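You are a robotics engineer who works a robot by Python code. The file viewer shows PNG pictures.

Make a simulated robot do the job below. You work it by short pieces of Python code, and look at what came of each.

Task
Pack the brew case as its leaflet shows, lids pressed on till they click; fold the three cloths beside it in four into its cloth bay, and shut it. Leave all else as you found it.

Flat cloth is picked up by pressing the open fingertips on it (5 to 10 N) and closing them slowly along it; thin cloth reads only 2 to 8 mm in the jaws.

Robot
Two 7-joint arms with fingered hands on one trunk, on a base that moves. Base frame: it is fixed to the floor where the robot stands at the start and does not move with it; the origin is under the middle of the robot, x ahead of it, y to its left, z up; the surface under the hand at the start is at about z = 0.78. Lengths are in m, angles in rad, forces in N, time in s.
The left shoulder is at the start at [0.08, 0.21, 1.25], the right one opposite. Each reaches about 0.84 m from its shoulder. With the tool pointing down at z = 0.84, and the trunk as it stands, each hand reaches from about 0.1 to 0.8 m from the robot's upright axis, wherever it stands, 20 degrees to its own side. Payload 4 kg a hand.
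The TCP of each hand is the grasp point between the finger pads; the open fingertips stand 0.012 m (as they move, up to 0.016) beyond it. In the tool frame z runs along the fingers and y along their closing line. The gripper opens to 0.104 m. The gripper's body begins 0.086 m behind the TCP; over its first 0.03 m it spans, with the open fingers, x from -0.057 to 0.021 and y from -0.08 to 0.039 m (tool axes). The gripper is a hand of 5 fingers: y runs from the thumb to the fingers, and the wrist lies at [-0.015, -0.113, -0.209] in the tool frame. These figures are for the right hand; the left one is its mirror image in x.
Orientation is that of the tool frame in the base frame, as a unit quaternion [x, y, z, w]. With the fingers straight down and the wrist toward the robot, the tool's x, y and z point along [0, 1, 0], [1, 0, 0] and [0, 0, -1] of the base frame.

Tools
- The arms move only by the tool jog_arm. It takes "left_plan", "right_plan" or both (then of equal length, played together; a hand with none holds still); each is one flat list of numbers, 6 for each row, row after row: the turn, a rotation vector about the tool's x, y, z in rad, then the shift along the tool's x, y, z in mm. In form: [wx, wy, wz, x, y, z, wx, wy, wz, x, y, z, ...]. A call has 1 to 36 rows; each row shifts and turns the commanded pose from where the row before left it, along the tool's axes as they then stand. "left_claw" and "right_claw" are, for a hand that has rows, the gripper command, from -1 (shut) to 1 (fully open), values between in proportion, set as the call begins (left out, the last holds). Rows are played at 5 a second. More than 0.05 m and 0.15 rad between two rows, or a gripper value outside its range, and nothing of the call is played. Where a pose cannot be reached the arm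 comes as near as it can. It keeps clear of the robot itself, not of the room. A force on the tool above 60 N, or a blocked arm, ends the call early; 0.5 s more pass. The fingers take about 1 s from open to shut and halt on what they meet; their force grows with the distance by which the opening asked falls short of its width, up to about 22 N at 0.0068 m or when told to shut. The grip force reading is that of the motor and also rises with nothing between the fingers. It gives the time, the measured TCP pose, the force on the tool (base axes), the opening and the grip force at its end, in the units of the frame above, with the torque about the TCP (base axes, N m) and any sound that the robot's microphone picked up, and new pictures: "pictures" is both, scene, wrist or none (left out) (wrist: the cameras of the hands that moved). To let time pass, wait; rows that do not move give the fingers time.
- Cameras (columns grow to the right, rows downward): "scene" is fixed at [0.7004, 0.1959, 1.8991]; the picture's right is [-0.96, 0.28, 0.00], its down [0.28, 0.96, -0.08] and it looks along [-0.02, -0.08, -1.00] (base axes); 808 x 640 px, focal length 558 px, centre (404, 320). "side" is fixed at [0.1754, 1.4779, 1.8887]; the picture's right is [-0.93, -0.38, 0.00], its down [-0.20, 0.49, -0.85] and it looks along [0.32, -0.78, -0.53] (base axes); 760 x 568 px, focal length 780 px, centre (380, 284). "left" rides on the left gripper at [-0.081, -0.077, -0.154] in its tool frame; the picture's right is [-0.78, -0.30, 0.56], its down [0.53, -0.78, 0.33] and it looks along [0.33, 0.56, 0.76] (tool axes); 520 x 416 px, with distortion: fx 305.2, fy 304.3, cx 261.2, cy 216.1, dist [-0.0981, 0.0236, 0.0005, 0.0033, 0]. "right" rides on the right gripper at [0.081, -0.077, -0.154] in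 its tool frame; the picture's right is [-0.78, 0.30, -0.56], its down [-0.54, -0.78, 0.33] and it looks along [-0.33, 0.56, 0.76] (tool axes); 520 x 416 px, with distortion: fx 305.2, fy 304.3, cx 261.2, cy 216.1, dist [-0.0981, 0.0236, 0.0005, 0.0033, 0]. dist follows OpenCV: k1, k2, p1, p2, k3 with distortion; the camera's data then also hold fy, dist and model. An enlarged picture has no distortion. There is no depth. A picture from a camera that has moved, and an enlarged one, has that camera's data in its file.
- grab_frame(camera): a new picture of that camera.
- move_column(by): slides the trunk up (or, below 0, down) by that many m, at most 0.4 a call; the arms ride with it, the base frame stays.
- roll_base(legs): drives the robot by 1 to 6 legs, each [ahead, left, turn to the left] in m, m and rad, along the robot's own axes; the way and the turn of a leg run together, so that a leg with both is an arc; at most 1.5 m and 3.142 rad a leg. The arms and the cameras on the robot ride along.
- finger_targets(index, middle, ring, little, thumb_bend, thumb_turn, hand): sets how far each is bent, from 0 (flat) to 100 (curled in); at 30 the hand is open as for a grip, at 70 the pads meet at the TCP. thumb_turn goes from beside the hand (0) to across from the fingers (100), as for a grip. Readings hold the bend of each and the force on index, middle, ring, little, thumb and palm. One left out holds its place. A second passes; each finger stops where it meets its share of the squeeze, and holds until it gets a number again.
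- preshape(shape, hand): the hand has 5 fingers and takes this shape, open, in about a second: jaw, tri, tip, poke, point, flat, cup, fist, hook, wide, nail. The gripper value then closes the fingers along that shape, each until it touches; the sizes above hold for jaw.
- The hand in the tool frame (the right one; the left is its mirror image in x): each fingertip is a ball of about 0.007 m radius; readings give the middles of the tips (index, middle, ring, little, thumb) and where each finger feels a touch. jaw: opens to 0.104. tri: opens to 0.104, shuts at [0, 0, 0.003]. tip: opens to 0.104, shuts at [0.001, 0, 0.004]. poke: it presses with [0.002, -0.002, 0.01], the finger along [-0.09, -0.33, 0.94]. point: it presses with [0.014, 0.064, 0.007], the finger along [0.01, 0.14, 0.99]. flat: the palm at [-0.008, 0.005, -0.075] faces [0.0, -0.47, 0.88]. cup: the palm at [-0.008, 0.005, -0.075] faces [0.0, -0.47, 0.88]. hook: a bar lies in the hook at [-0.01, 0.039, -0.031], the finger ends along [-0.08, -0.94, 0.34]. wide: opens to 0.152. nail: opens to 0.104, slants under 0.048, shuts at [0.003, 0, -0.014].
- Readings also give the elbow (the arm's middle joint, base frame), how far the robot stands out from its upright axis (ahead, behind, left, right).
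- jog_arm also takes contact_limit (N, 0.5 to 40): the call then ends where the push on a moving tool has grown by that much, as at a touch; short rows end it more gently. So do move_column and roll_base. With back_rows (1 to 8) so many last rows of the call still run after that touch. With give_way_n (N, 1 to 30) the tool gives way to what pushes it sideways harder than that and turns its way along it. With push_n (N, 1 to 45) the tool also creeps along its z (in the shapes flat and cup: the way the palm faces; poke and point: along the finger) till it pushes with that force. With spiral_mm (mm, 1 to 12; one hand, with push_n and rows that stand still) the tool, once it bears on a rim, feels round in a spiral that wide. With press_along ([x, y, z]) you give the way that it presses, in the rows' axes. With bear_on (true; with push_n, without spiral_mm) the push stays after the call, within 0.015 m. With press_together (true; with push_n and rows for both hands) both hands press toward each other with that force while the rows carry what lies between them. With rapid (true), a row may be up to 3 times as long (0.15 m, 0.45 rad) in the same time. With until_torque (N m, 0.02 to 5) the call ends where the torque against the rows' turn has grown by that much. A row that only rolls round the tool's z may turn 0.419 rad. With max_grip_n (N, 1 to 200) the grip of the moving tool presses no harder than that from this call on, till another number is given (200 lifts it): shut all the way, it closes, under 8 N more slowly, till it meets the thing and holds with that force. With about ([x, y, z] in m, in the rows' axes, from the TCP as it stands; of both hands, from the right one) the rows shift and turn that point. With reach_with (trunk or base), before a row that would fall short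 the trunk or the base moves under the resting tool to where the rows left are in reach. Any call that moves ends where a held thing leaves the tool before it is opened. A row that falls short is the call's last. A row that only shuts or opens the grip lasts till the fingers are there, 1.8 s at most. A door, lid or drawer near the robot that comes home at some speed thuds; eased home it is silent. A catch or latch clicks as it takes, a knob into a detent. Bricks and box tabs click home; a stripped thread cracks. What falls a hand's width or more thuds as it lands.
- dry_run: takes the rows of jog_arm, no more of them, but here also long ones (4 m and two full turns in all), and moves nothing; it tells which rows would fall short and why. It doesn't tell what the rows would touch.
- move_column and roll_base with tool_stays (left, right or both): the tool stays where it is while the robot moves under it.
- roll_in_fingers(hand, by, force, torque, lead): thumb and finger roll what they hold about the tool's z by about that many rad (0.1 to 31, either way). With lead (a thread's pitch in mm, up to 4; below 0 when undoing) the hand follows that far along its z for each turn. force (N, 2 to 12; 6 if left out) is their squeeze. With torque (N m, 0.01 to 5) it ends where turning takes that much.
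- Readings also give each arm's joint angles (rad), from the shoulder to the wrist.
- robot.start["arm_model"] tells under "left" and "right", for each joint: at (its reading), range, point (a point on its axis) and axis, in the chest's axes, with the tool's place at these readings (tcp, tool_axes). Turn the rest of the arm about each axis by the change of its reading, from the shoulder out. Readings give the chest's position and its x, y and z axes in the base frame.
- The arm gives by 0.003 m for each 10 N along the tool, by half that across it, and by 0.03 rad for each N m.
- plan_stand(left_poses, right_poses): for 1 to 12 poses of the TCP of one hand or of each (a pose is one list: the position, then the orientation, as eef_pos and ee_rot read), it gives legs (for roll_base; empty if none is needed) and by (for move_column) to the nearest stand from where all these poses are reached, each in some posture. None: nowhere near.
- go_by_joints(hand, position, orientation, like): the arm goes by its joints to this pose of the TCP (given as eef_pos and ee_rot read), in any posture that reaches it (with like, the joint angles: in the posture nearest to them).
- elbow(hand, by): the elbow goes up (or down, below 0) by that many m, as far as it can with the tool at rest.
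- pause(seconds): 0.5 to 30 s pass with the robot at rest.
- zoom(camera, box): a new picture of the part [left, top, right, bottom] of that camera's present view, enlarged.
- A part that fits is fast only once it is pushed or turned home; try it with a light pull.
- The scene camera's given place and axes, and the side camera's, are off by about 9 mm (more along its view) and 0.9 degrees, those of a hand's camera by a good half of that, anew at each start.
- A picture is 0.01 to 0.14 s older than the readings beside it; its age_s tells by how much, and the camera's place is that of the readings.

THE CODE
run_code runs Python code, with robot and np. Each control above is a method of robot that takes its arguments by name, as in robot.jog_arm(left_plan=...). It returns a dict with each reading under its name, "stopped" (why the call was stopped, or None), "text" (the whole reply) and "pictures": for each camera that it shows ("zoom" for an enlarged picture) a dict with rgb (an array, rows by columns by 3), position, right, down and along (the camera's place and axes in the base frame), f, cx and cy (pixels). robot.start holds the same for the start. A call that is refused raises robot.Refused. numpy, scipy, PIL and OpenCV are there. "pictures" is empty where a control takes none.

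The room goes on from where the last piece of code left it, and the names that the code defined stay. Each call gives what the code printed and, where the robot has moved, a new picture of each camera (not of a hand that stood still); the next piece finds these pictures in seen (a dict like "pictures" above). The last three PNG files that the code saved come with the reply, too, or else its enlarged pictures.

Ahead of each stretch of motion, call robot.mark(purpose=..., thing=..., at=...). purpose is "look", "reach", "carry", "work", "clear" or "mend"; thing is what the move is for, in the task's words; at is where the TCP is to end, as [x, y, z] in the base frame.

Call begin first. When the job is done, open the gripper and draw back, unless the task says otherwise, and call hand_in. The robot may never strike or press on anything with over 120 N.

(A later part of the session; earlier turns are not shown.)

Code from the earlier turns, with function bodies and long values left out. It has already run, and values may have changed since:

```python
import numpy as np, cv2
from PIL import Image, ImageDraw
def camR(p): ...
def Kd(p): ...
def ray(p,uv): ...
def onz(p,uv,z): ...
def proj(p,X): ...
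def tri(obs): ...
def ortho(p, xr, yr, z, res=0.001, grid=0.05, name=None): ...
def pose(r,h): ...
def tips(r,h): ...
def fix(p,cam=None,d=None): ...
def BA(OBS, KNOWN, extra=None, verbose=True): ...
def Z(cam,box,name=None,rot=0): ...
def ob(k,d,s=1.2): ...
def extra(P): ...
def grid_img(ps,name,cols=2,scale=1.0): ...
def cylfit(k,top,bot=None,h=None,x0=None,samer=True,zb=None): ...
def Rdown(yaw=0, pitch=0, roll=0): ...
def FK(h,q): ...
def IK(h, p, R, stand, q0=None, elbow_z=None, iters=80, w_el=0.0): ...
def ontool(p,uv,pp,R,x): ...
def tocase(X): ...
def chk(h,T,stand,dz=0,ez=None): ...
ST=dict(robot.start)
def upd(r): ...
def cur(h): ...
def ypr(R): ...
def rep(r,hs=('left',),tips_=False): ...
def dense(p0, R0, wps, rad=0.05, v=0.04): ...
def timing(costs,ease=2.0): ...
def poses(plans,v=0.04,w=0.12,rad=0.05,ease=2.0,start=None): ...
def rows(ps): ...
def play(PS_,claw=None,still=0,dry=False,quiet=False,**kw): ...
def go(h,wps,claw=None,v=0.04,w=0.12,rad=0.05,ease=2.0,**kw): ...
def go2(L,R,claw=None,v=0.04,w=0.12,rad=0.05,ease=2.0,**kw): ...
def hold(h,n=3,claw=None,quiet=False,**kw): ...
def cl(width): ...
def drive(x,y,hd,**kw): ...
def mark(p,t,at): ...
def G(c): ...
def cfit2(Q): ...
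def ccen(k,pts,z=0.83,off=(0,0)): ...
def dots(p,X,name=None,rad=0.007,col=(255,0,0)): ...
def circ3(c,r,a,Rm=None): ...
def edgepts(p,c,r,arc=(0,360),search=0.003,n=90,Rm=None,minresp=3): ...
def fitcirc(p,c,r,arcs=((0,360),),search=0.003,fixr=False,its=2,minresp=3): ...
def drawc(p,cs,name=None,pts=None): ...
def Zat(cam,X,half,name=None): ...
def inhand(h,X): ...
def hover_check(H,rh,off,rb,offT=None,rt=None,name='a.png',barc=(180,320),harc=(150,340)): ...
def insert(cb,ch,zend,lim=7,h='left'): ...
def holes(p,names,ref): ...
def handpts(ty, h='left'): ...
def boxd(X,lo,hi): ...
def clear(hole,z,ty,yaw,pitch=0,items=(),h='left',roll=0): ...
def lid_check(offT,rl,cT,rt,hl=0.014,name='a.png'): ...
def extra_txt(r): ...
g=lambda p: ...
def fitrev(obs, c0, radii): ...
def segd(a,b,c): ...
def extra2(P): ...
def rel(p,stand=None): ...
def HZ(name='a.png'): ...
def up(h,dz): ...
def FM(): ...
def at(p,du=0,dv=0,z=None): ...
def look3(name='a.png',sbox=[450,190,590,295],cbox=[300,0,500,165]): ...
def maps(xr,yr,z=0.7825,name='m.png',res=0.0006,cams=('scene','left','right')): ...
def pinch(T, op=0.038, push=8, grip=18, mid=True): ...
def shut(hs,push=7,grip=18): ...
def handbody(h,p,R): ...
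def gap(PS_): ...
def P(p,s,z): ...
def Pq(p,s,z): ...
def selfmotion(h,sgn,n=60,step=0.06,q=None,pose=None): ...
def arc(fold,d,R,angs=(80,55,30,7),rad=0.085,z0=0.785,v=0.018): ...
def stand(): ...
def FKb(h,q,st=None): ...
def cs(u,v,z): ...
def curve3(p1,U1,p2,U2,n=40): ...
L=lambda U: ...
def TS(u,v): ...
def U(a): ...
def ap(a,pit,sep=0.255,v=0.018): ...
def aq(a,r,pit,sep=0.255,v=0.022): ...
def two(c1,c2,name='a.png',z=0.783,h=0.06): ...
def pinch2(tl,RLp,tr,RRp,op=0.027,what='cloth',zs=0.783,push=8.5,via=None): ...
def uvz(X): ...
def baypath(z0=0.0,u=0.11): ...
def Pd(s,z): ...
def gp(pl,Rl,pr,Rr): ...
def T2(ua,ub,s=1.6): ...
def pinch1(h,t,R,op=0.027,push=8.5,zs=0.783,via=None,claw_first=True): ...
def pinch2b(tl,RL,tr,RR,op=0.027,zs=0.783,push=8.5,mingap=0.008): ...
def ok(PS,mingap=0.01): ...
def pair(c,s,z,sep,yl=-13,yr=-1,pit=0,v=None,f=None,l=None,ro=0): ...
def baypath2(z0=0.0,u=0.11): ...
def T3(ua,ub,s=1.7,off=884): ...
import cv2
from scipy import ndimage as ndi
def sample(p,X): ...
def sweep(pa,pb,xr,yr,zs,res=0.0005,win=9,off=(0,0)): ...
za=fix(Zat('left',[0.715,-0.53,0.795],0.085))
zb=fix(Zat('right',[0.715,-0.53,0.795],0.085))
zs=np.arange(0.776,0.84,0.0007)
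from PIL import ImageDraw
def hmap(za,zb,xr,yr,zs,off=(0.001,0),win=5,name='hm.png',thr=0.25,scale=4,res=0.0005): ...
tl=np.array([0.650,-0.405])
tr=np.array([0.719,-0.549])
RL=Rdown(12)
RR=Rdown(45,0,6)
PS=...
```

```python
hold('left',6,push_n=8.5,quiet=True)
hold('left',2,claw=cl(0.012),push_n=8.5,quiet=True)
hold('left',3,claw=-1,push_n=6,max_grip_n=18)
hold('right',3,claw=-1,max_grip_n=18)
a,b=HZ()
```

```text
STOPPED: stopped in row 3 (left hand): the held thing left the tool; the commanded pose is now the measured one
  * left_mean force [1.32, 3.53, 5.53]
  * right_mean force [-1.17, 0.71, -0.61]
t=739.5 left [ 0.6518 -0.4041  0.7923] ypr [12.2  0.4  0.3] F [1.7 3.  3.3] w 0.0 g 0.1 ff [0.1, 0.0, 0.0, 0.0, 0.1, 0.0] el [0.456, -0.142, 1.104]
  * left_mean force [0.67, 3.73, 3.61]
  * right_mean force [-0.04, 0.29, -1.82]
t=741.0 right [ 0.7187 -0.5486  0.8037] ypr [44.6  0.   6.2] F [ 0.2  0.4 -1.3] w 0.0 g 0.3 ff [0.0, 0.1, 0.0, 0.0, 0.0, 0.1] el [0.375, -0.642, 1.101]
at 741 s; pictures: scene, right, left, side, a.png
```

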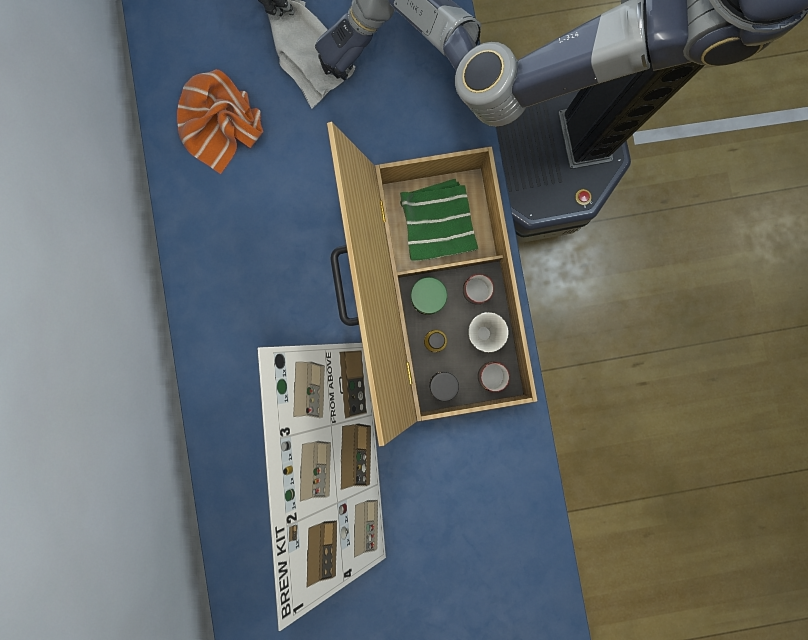

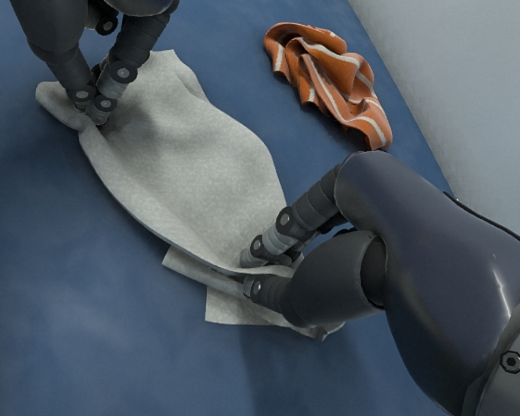

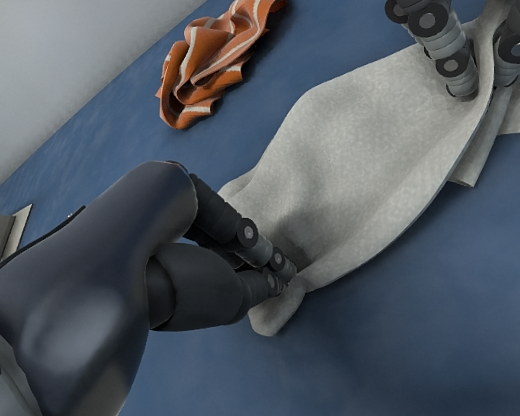

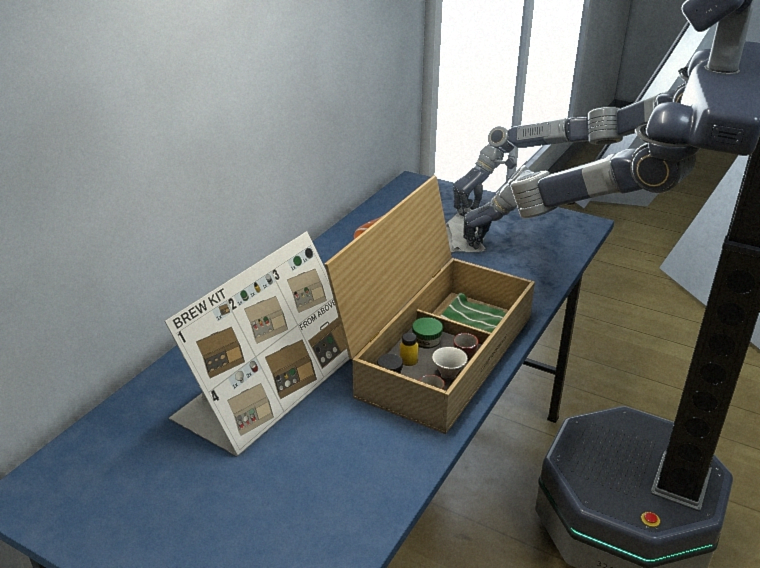

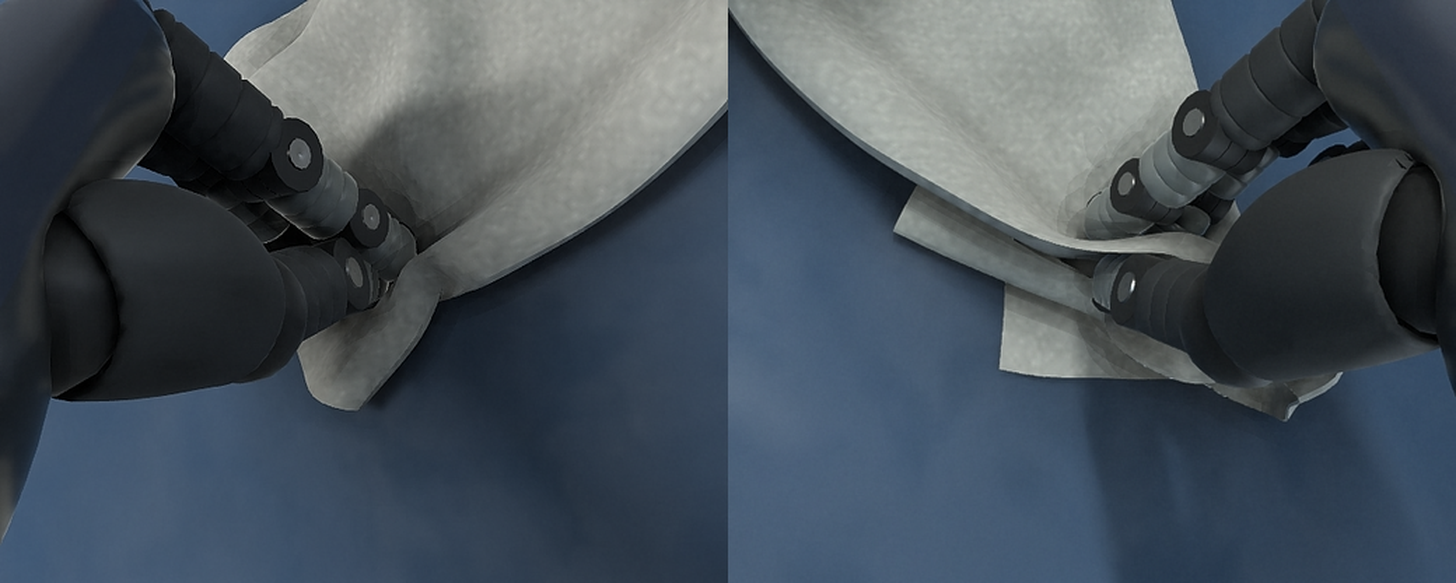

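```python
print({k:ST[k] for k in ST if ('fingertips' in k or 'bend' in k or 'grip' in k or 'touch' in k or 'force' in k)})
a=Z('left',[210,220,340,350]); b=Z('right',[190,210,350,350]); c=Z('right',[20,30,200,170]); d=Z('left',[400,20,520,150]); grid_img([a,b,c,d],'a.png',cols=2,scale=1.5)
```

```text
{'left_contact_force': [0.5, 3.8, 3.7], 'left_grip_width': 0.0, 'left_grip_force': 17.6, 'left_bend': [70.0, 72.0, 100.0, 100.0, 70.0, 100.0], 'left_finger forces': [0.1, 0.0, 0.1, 0.0, 0.0, 0.0], 'left_fingertips': [[-0.0101, 0.0002, 0.0021], [0.0088, -0.001, 0.002], [0.0239, -0.0062, -0.0646], [0.0356, -0.0077, -0.0692], [-0.0012, -0.0009, 0.0036]], 'right_contact_force': [0.2, 0.4, -1.3], 'right_grip_width': 0.0, 'right_grip_force': 0.3, 'right_bend': [70.0, 70.0, 95.0, 96.0, 69.0, 100.0], 'right_finger forces': [0.0, 0.1, 0.0, 0.0, 0.0, 0.1], 'right_fingertips': [[0.0093, 0.0016, 0.0041], [-0.009, 0.0056, 0.0049], [-0.0248, -0.0075, -0.0553], [-0.0369, -0.0081, -0.0624], [0.0008, -0.0107, 0.0046]], 'left_mean force': [0.67, 3.73, 3.61], 'left_touch': [None, None, None, None, [-0.0049, -0.0174, 0.0101]], 'right_mean force': [-0.04, 0.29, -1.82], 'right_touch': [None, None, None, None, [0.0072, -0.019, 0.0107]]}
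at 742 s; pictures: a.png
```

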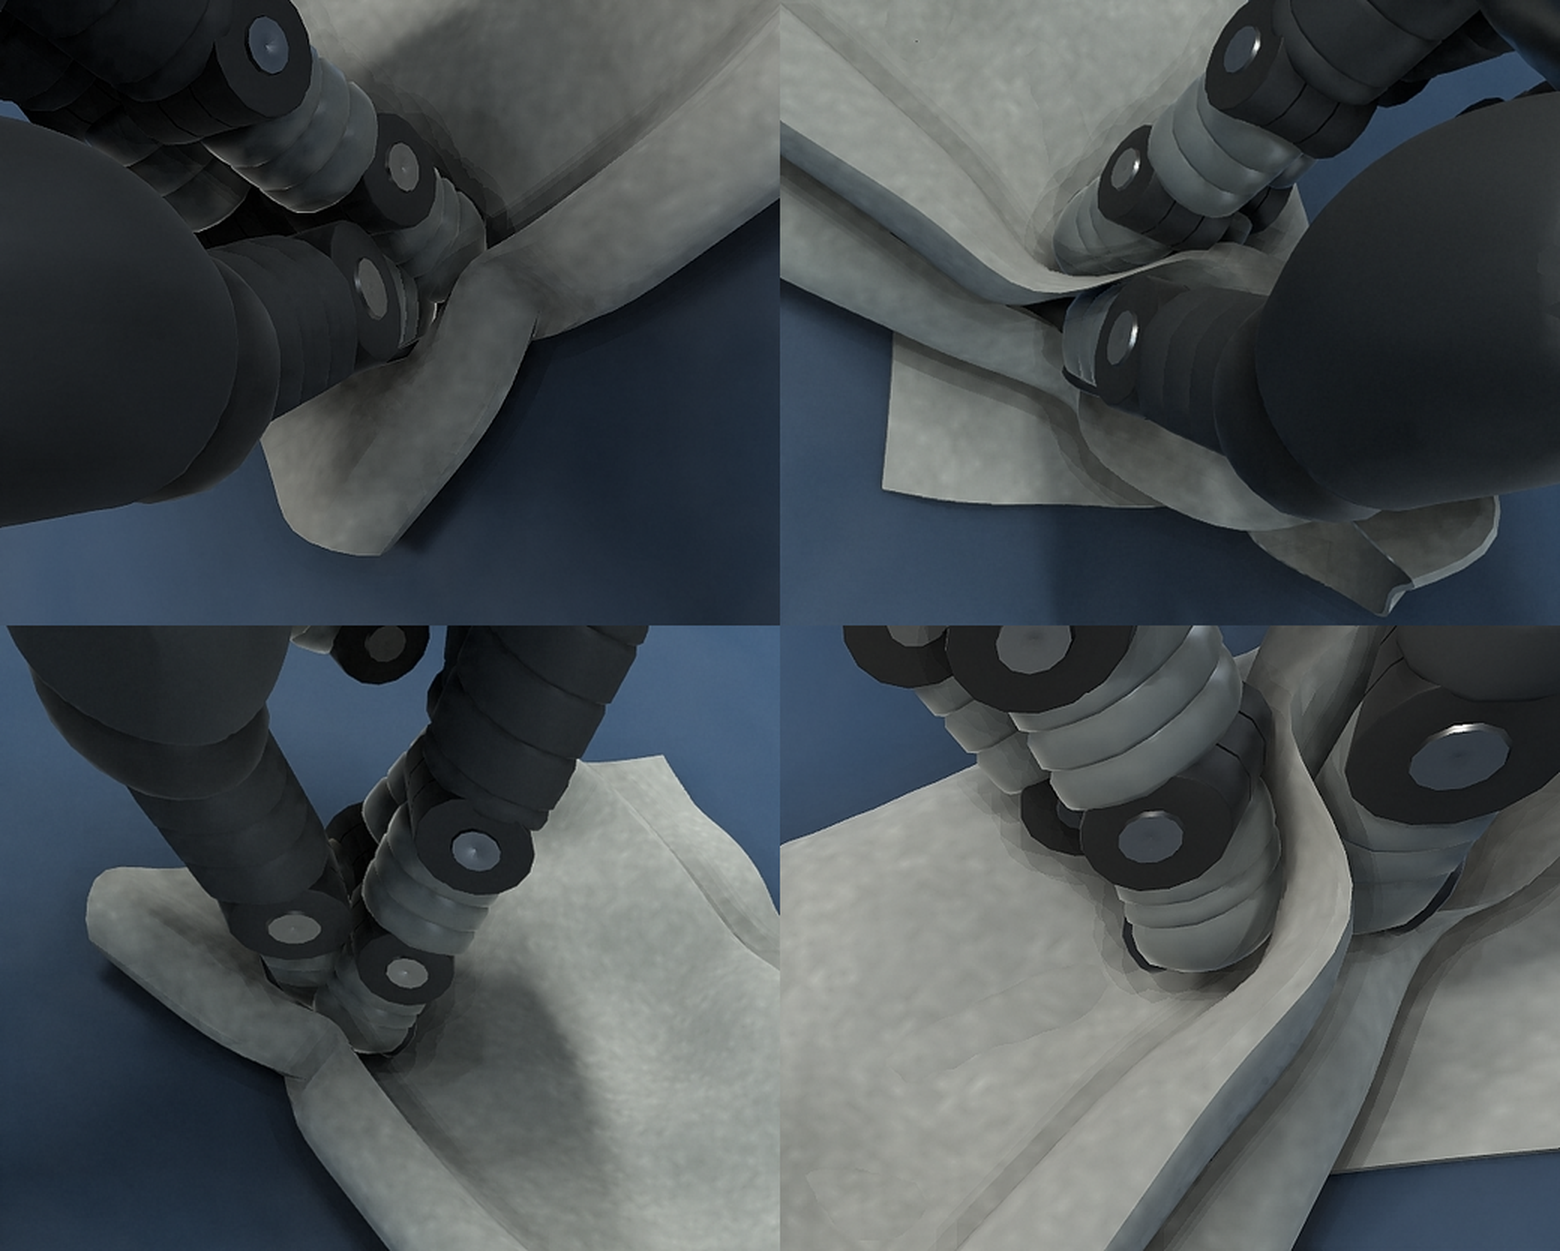

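```python
mark('mend','white cloth',[0.651,-0.404,0.792])
p,R=cur('left')
r=go('left',[([p[0],p[1],0.812],R,0.01)],claw=cl(0.032),max_grip_n=200,ease=1)
print({k:ST[k] for k in ST if ('fingertips' in k or 'grip' in k or 'touch' in k or 'finger forces' in k)})
a,b=HZ()
za=fix(Zat('left',[0.645,-0.41,0.785],0.05)); zb=fix(Zat('right',[0.645,-0.41,0.785],0.05))
grid_img([za,zb],'b.png',scale=1.6)
```

```text
t=743.0 left [ 0.6514 -0.4042  0.8105] ypr [12.2  0.1  0.2] F [-0.2  1.4 -1.7] w 0.0323 g 0.1 ff [0.0, 0.0, 0.0, 0.0, 0.0, 0.1] el [0.46, -0.136, 1.1101]
   off target left [ 0.7  0.8 -1.5]
{'left_grip_width': 0.0323, 'left_grip_force': 0.1, 'left_finger forces': [0.0, 0.0, 0.0, 0.0, 0.0, 0.1], 'left_fingertips': [[-0.0083, 0.0233, 0.0044], [0.0087, 0.0232, 0.0038], [0.0245, -0.0067, -0.0549], [0.0357, -0.0081, -0.0618], [-0.0002, -0.0236, 0.003]], 'right_grip_width': 0.0, 'right_grip_force': 18.3, 'right_finger forces': [0.0, 0.0, 0.0, 0.0, 0.1, 0.1], 'right_fingertips': [[0.0057, -0.0015, 0.0025], [-0.0072, 0.0019, 0.0048], [-0.0252, -0.0038, -0.0665], [-0.037, -0.0057, -0.0703], [-0.0032, -0.0113, 0.0036]], 'left_touch': [None, None, None, None, [-0.0049, -0.0174, 0.0101]], 'right_touch': [None, None, None, None, [0.0072, -0.019, 0.0107]]}
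at 743 s; pictures: scene, left, side, a.png, b.png
```

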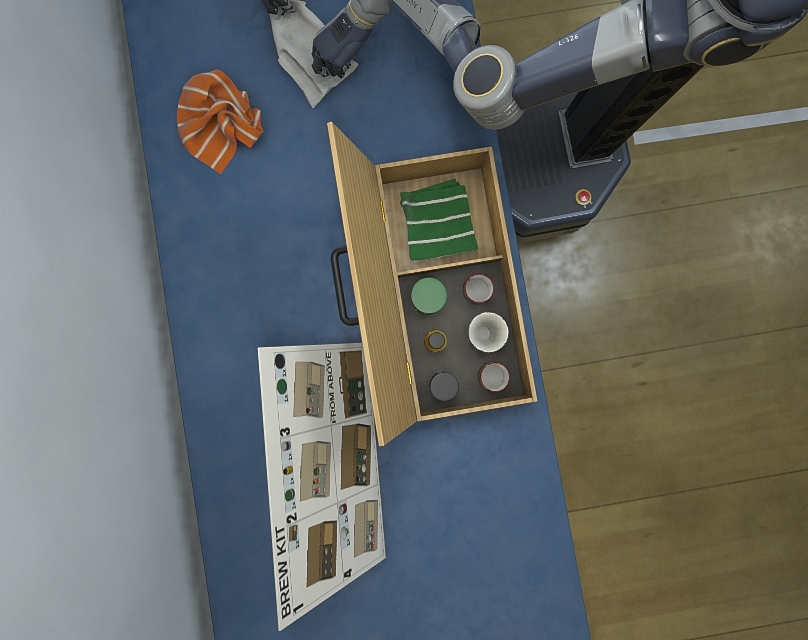

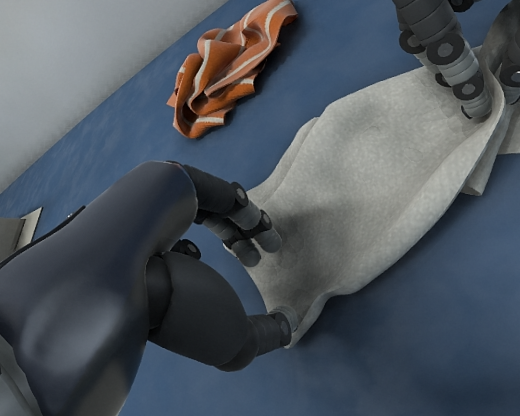

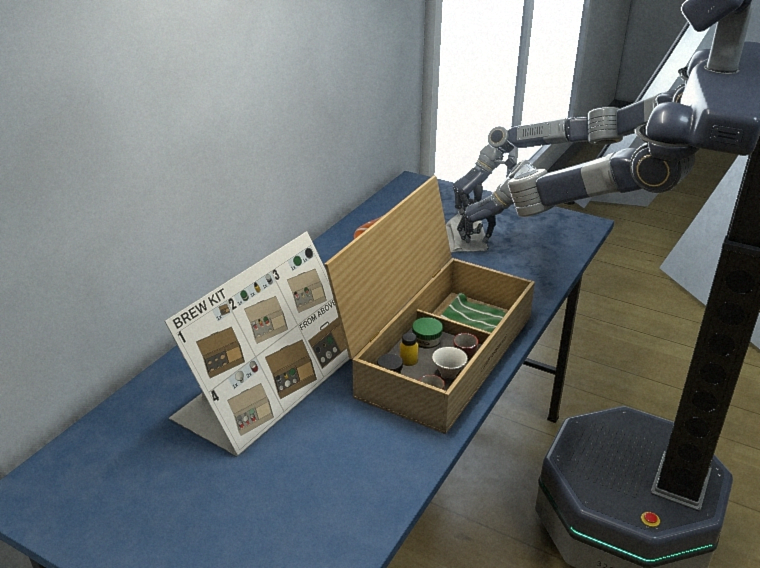

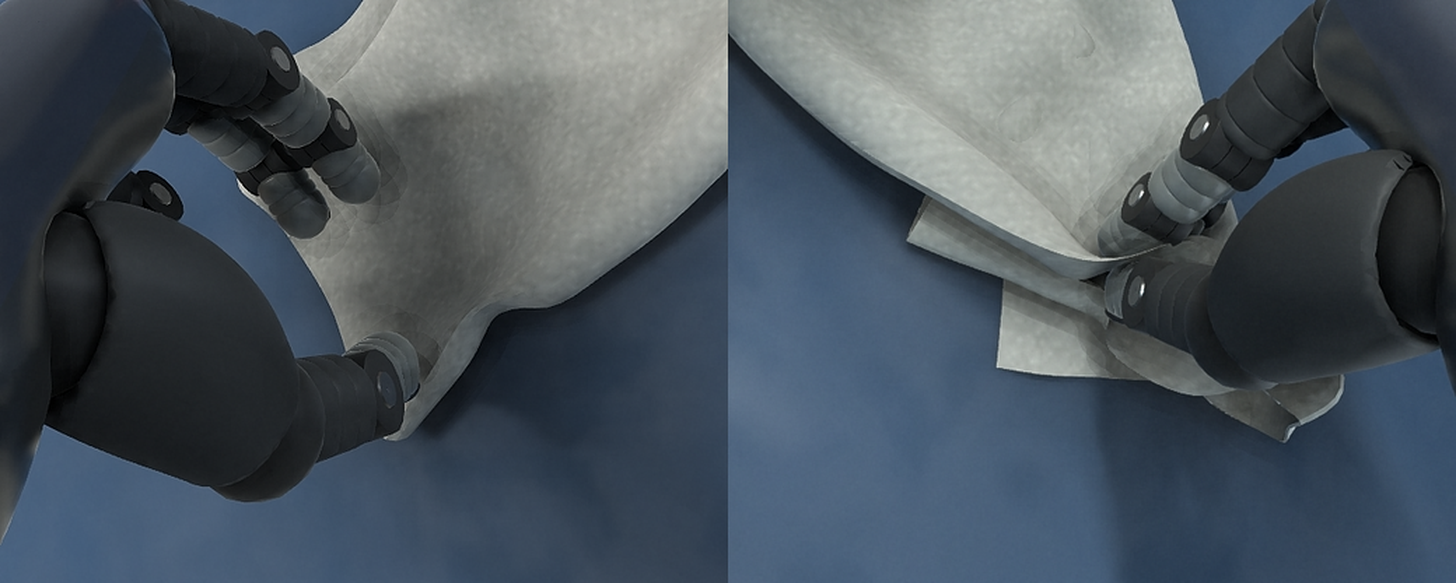

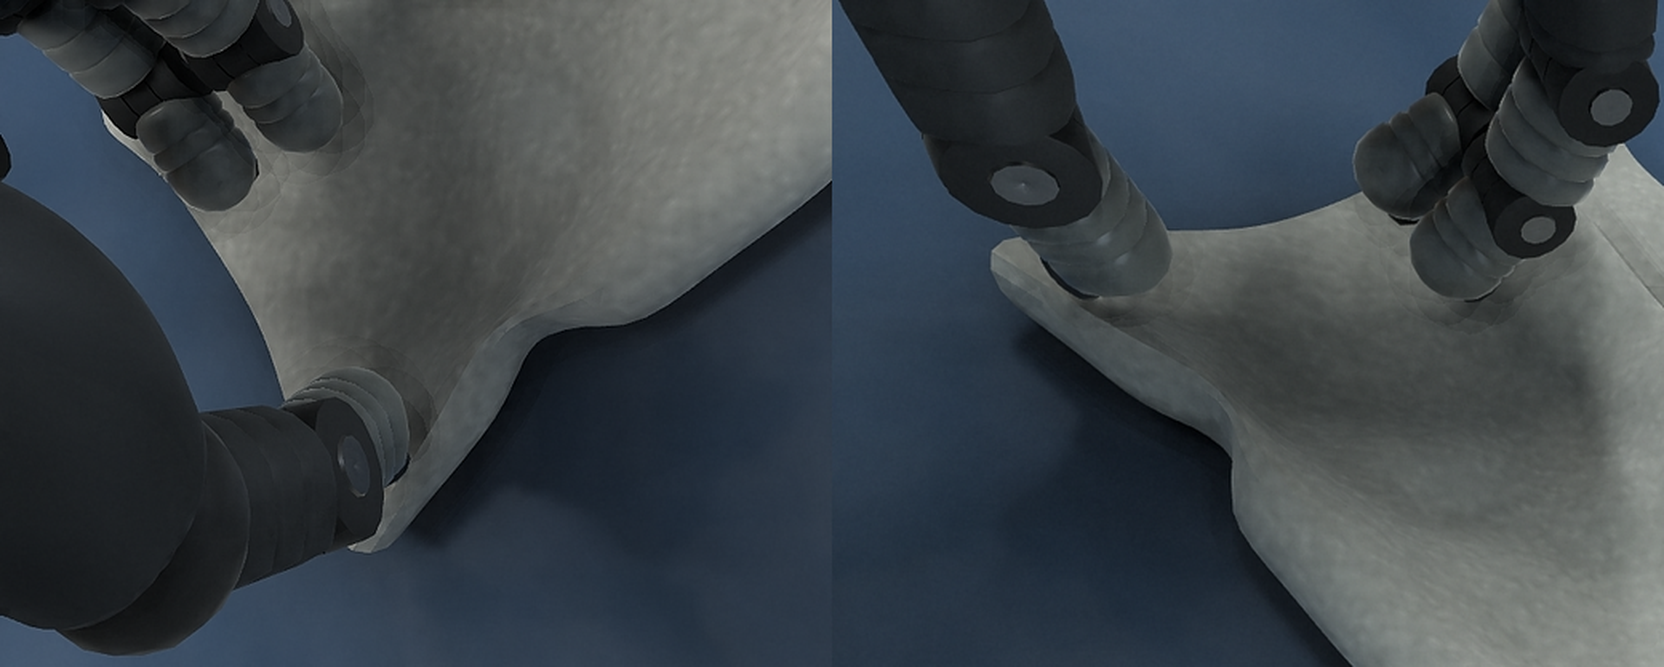

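```python
xs_,ys_,H_,C_=hmap(za,zb,(0.60,0.70),(-0.46,-0.37),np.arange(0.776,0.81,0.0005),scale=4,off=(0.0,0))
for uvl,uvr in [((372,548),(995-832,255)),((520,322),(1225-832,400))]:
    print(tri([(za,np.array(uvl)/1.6),(zb,np.array(uvr)/1.6)]))
```

```text
(array([ 0.6145, -0.4037,  0.7982]), [3.198143627232151, 3.1757160549352013])
(array([ 0.6371, -0.4343,  0.8039]), [2.643438322324449, 2.418123225572356])
at 743 s; pictures: hm.png
```

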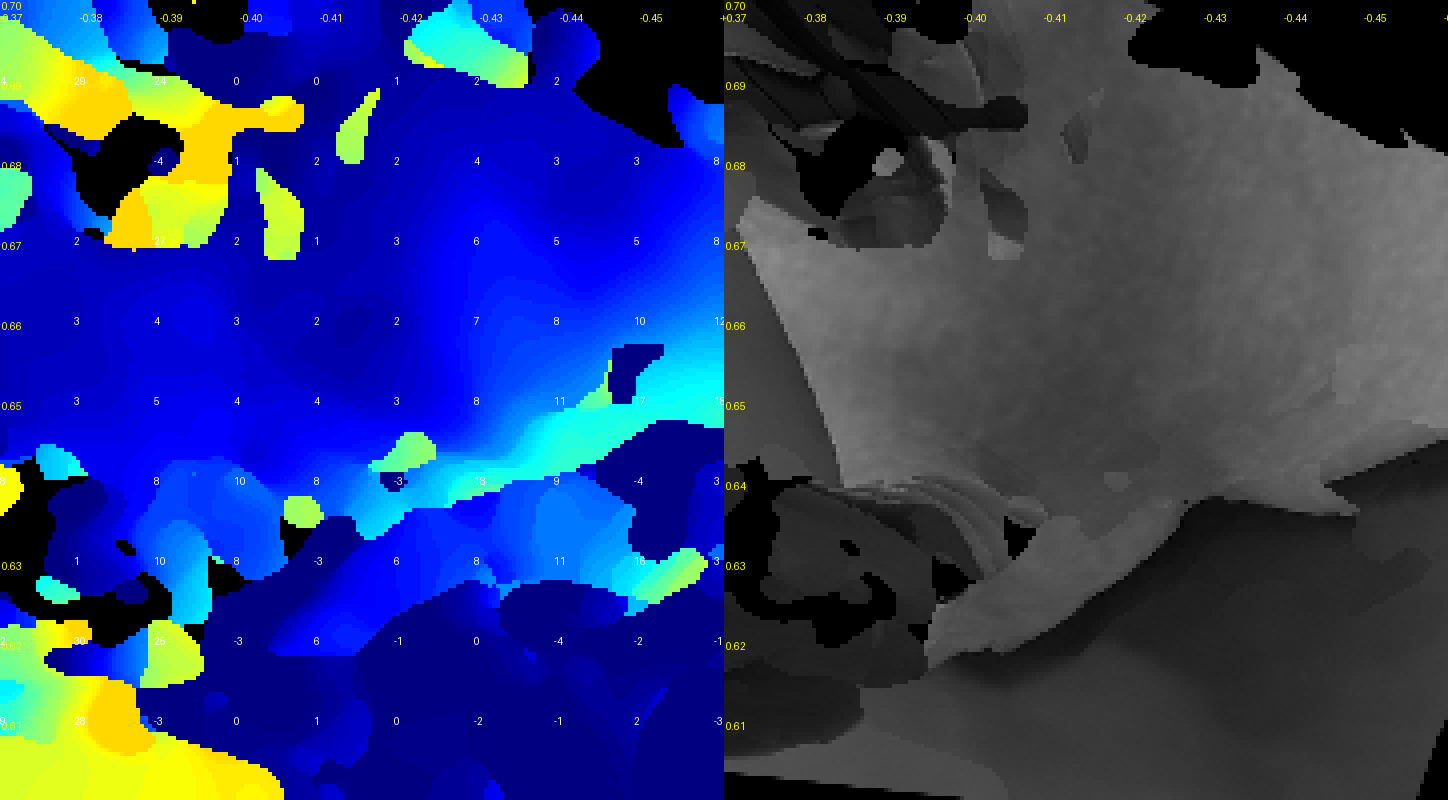

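```python
tl=np.array([0.639,-0.416]); RL=Rdown(14,0,-4)
mark('mend','white cloth',[*tl,0.794])
PS=poses({'left':[([0.645,-0.41,0.819],Rdown(13,0,-2),0.012),([tl[0]-0.002,tl[1],0.816],RL,0.012),([*tl,0.794],RL,0.01)]},rad=0.005,ease=1.1)
if ok(PS,0.008):
    play(PS,claw={'left':cl(0.04)},max_grip_n=200)
    a,b=HZ()
    grid_img([Zat('left',[0.635,-0.415,0.79],0.04),Zat('right',[0.635,-0.415,0.79],0.04)],'b.png',scale=1.5)
```

```text
gap 0.009
dry 5 rows: every row is in reach
t=744.6 left [ 0.6384 -0.4166  0.7935] ypr [13.9  0.4 -3.8] F [0.6 3.9 0.8] w 0.0389 g 0.1 ff [0.1, 0.1, 0.1, 0.0, 0.0, 0.0] el [0.452, -0.137, 1.096]
at 745 s; pictures: scene, left, side, a.png, b.png
```

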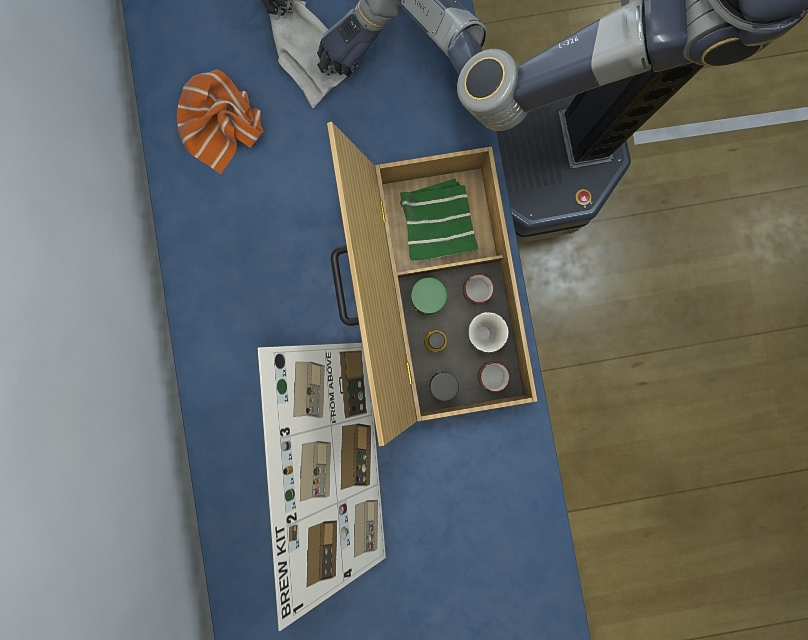

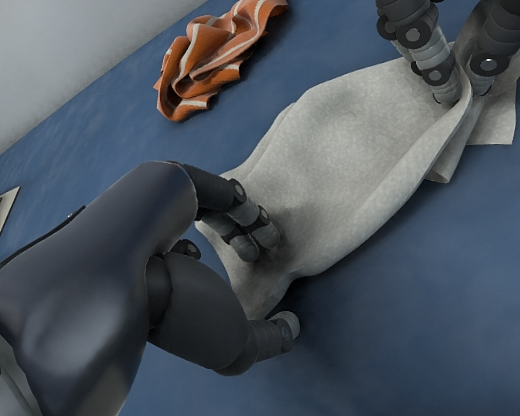

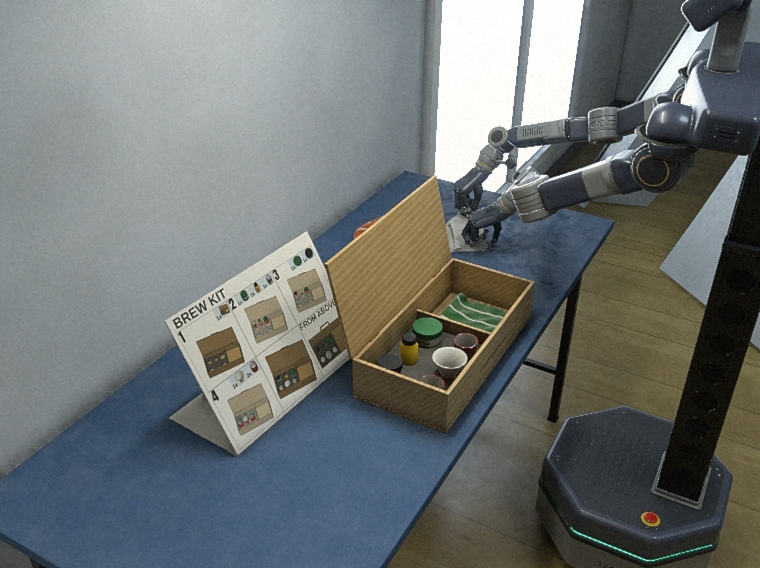

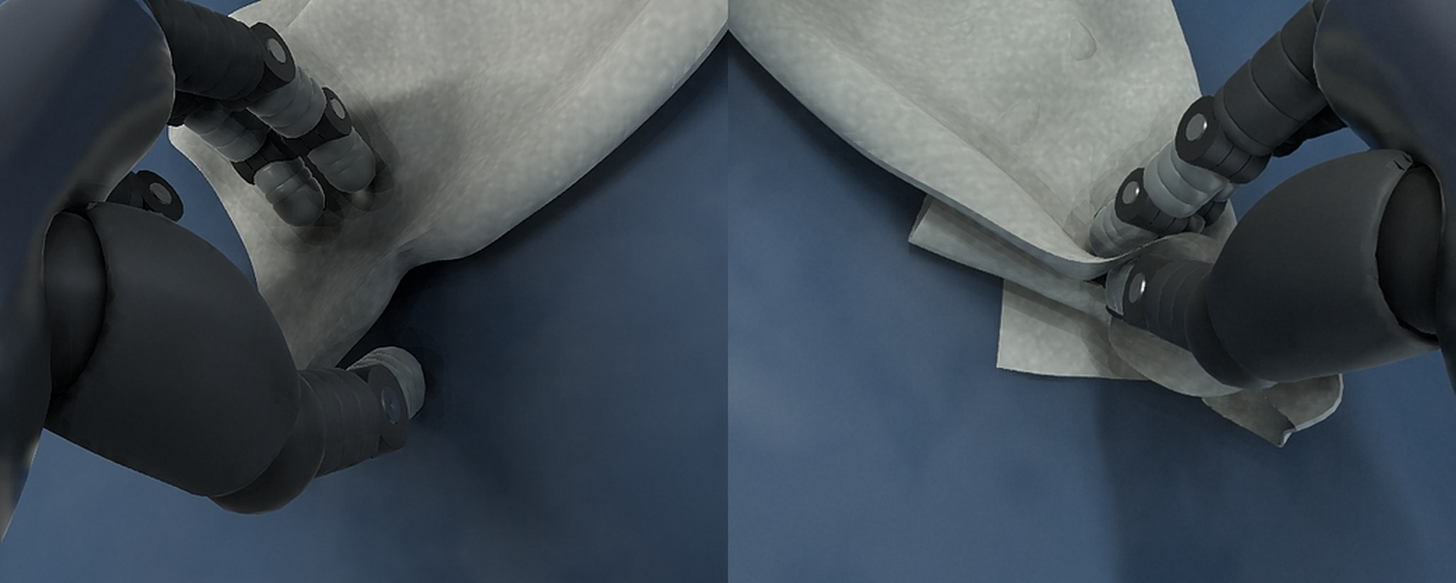

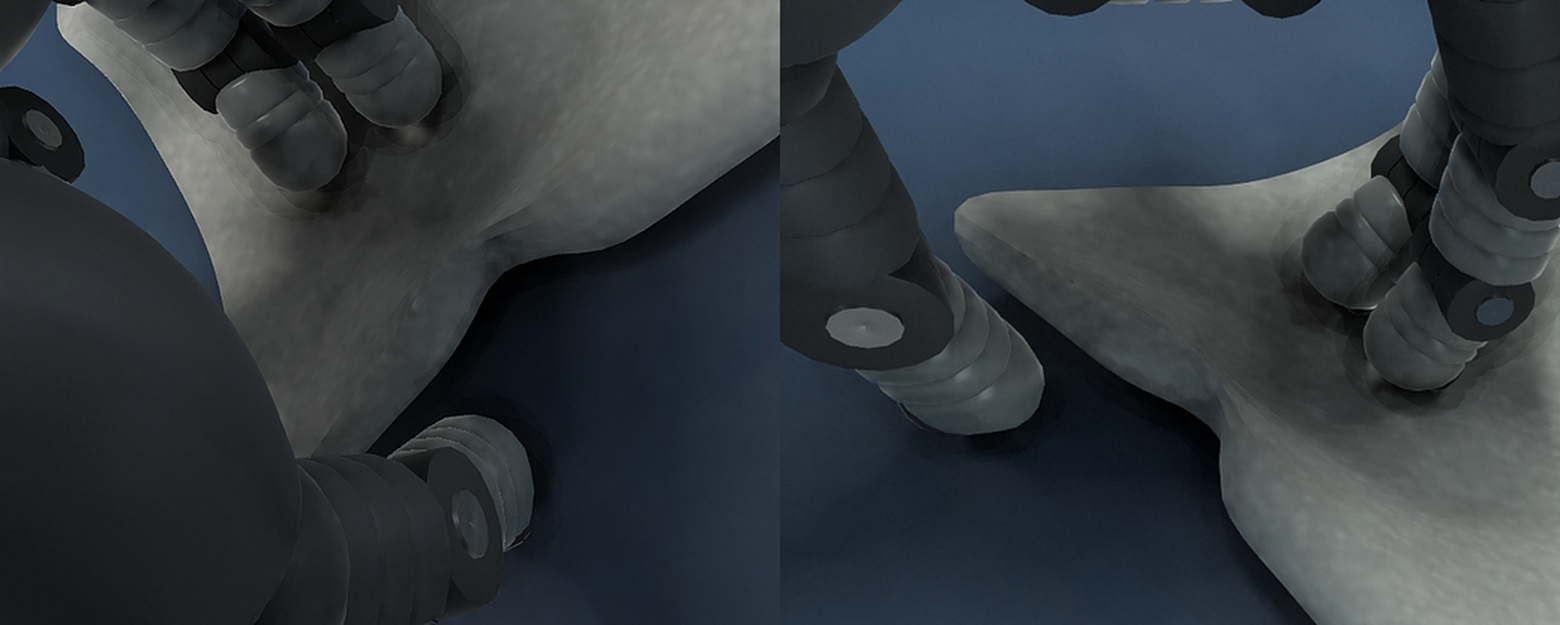

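```python
za=fix(Zat('left',[0.635,-0.415,0.79],0.04)); zb=fix(Zat('right',[0.635,-0.415,0.79],0.04))
xs_,ys_,H_,C_=hmap(za,zb,(0.61,0.68),(-0.46,-0.38),np.arange(0.776,0.81,0.0005),scale=5,off=(0.0,0),win=4)
```

```text
at 745 s; pictures: hm.png
```

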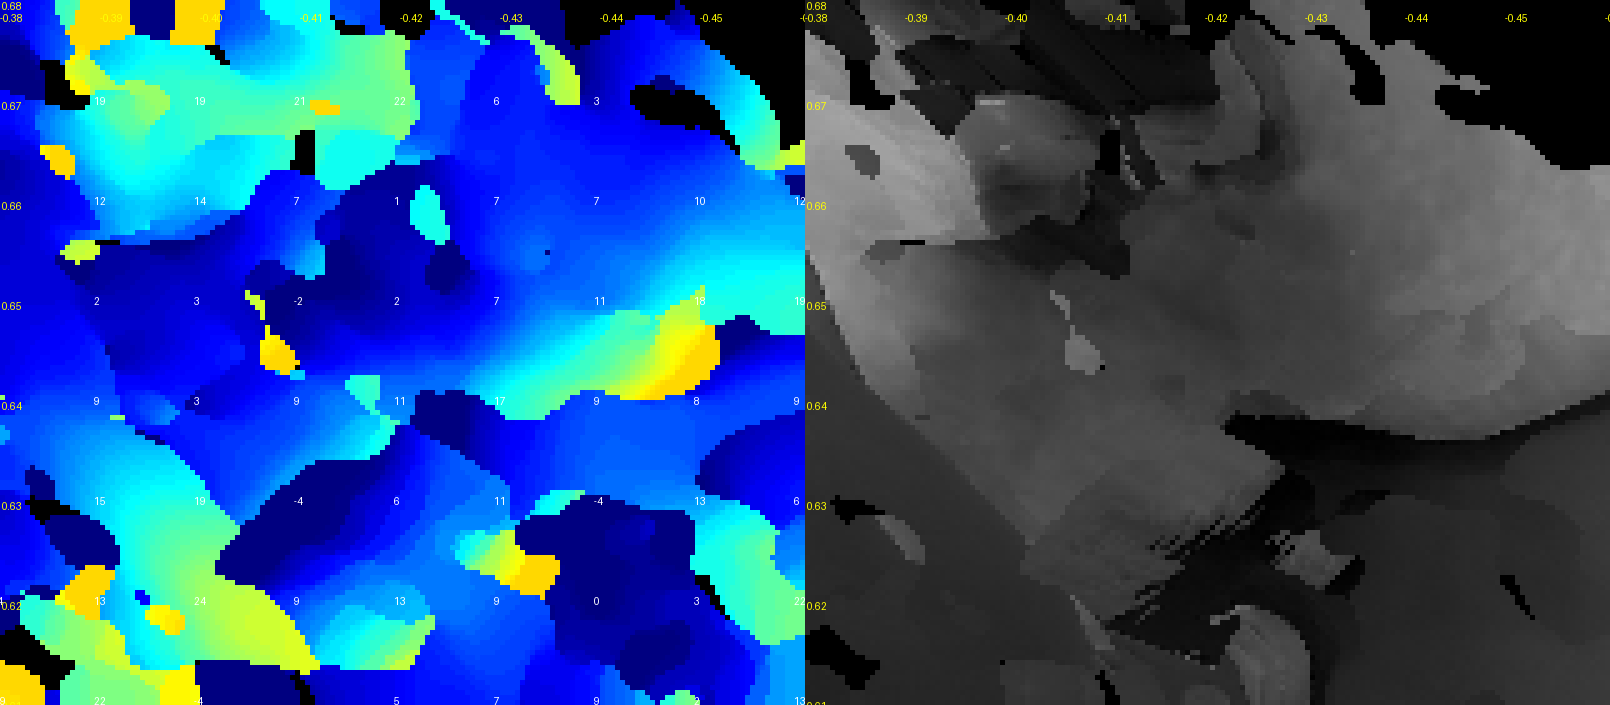

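```python
hold('left',3,push_n=6,quiet=True)
hold('left',2,claw=cl(0.018),push_n=6,quiet=True)
hold('left',3,claw=-1,push_n=5,max_grip_n=18)
print({k:ST[k] for k in ST if ('fingertips' in k or 'grip' in k )})
grid_img([Zat('left',[0.635,-0.415,0.79],0.04),Zat('right',[0.635,-0.415,0.79],0.04)],'b.png',scale=1.5)
```

```text
* left_mean force [-1.75, 3.62, 5.74]
  * right_mean force [-0.61, 0.98, -1.46]
t=748.4 left [ 0.6393 -0.4168  0.7906] ypr [13.9  0.4 -3.9] F [-2.5  3.4  6.4] w 0.0055 g 18.1 ff [0.0, 0.0, 0.0, 0.0, 0.0, 0.0] el [0.451, -0.138, 1.094]
{'left_grip_width': 0.0055, 'left_grip_force': 18.1, 'left_fingertips': [[-0.009, 0.0082, 0.0033], [0.0095, 0.0081, 0.0018], [0.0251, -0.005, -0.0649], [0.0372, -0.0057, -0.0696], [-0.002, -0.0038, 0.0014]], 'right_grip_width': 0.0, 'right_grip_force': 18.1, 'right_fingertips': [[0.0069, -0.0009, 0.0032], [-0.0072, 0.0019, 0.0048], [-0.0252, -0.0038, -0.0665], [-0.037, -0.0057, -0.0703], [-0.0043, -0.0107, 0.0034]]}
at 748 s; pictures: scene, left, side, b.png
```

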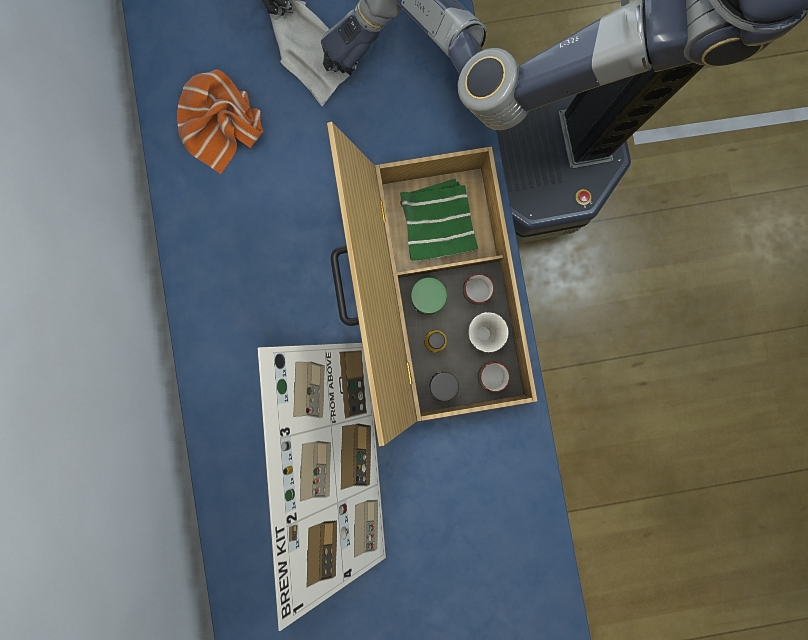

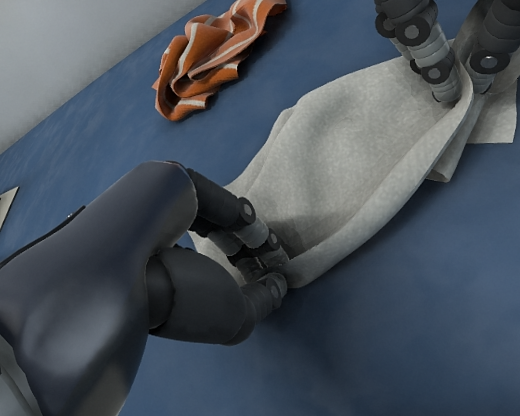

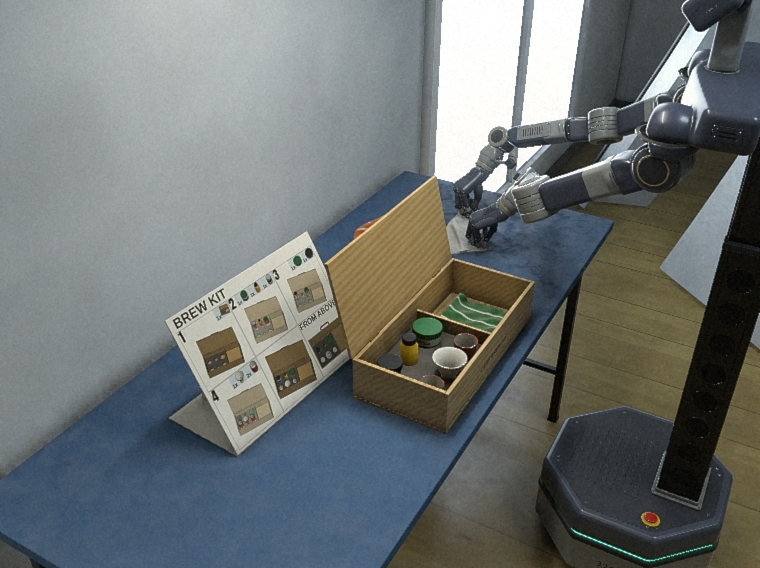

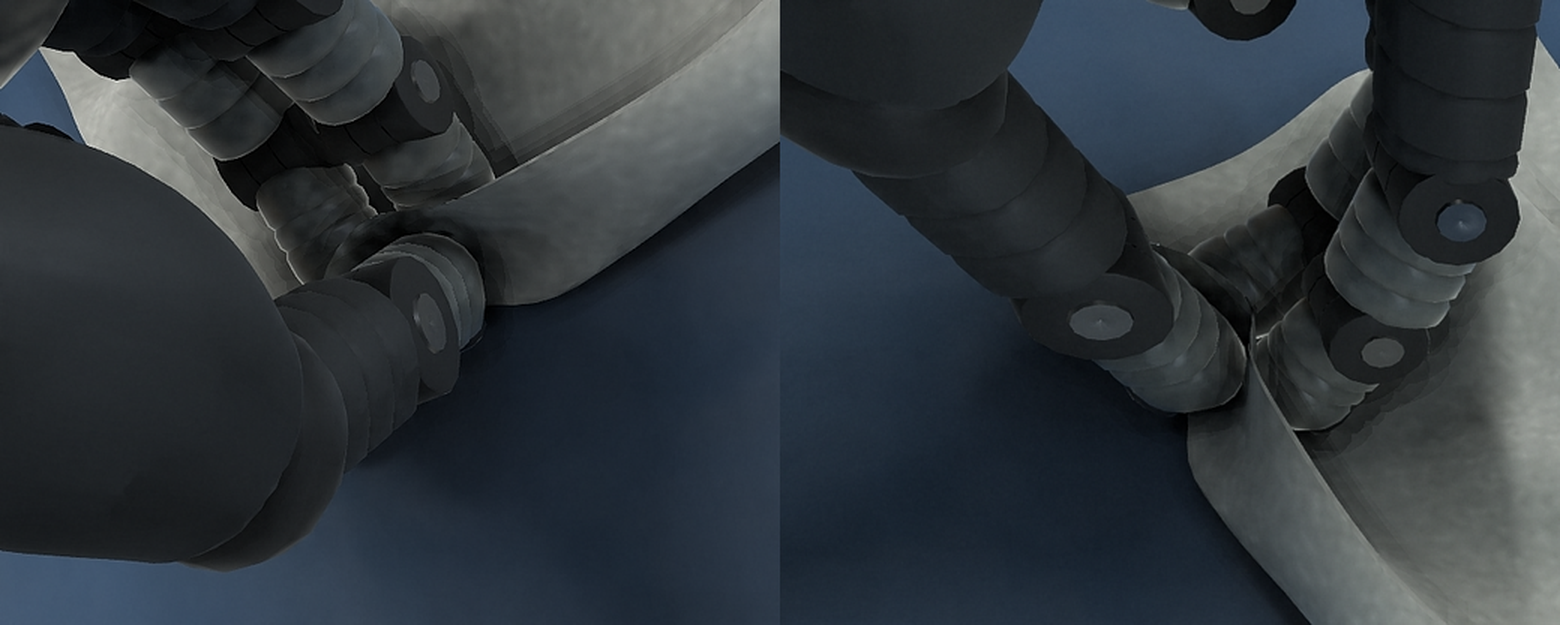

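```python
def pr2(c,z,nrm,sep,dl=-17,dr=14,rl=-4,rr=6,pit=0,v=None,dz=0):
    n=np.radians(nrm); l=np.array([-np.sin(n),np.cos(n),0]); m=np.array([c[0],c[1],z])
    return (m+l*sep/2+[0,0,dz/2],Rdown(nrm+dl,pit,rl),v),(m-l*sep/2-[0,0,dz/2],Rdown(nrm+dr,pit,rr),v)
W=[pr2((0.679,-0.483),0.83,31,0.157,v=0.018,dz=-0.005),pr2((0.675,-0.485),0.90,28,0.16,v=0.025),pr2((0.64,-0.48),1.0,15,0.16,v=0.025)]
PS=poses({'left':[w[0] for w in W],'right':[w[1] for w in W]},rad=0.03,ease=1.5)
if ok(PS,0.006):
    mark('work','white cloth',list(W[-1][0][0]))
    play(PS,still=2)
    pl=G('left');pr=G('right'); grid_img([pl,pr,Z('side',[400,100,580,270])],'h.png',cols=3,scale=1.2)
```

```text
hand gap 0.015, tcp distance 0.154..0.160
dry 11 rows: every row is in reach
  * left_mean force [0.27, 2.33, -1.19]
  * right_mean force [-0.03, 0.91, -1.43]
t=751.8 left [ 0.6189 -0.4023  0.9976] ypr [-1.9 -0.1 -4.2] F [ 2.1  2.5 -0.9] w 0.0035 g 18.0 ff [0.0, 0.1, 0.0, 0.0, 0.0, 0.1] el [0.488, -0.068, 1.173]
t=751.8 right [ 0.6606 -0.5567  0.9993] ypr [29.  0.  6.] F [ 0.2  1.  -2.1] w 0.0 g 18.1 ff [0.1, 0.0, 0.0, 0.0, 0.1, 0.1] el [0.299, -0.754, 1.165]
   off target left [-0.4  0.4 -2.4]
at 752 s; pictures: scene, right, left, side
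```

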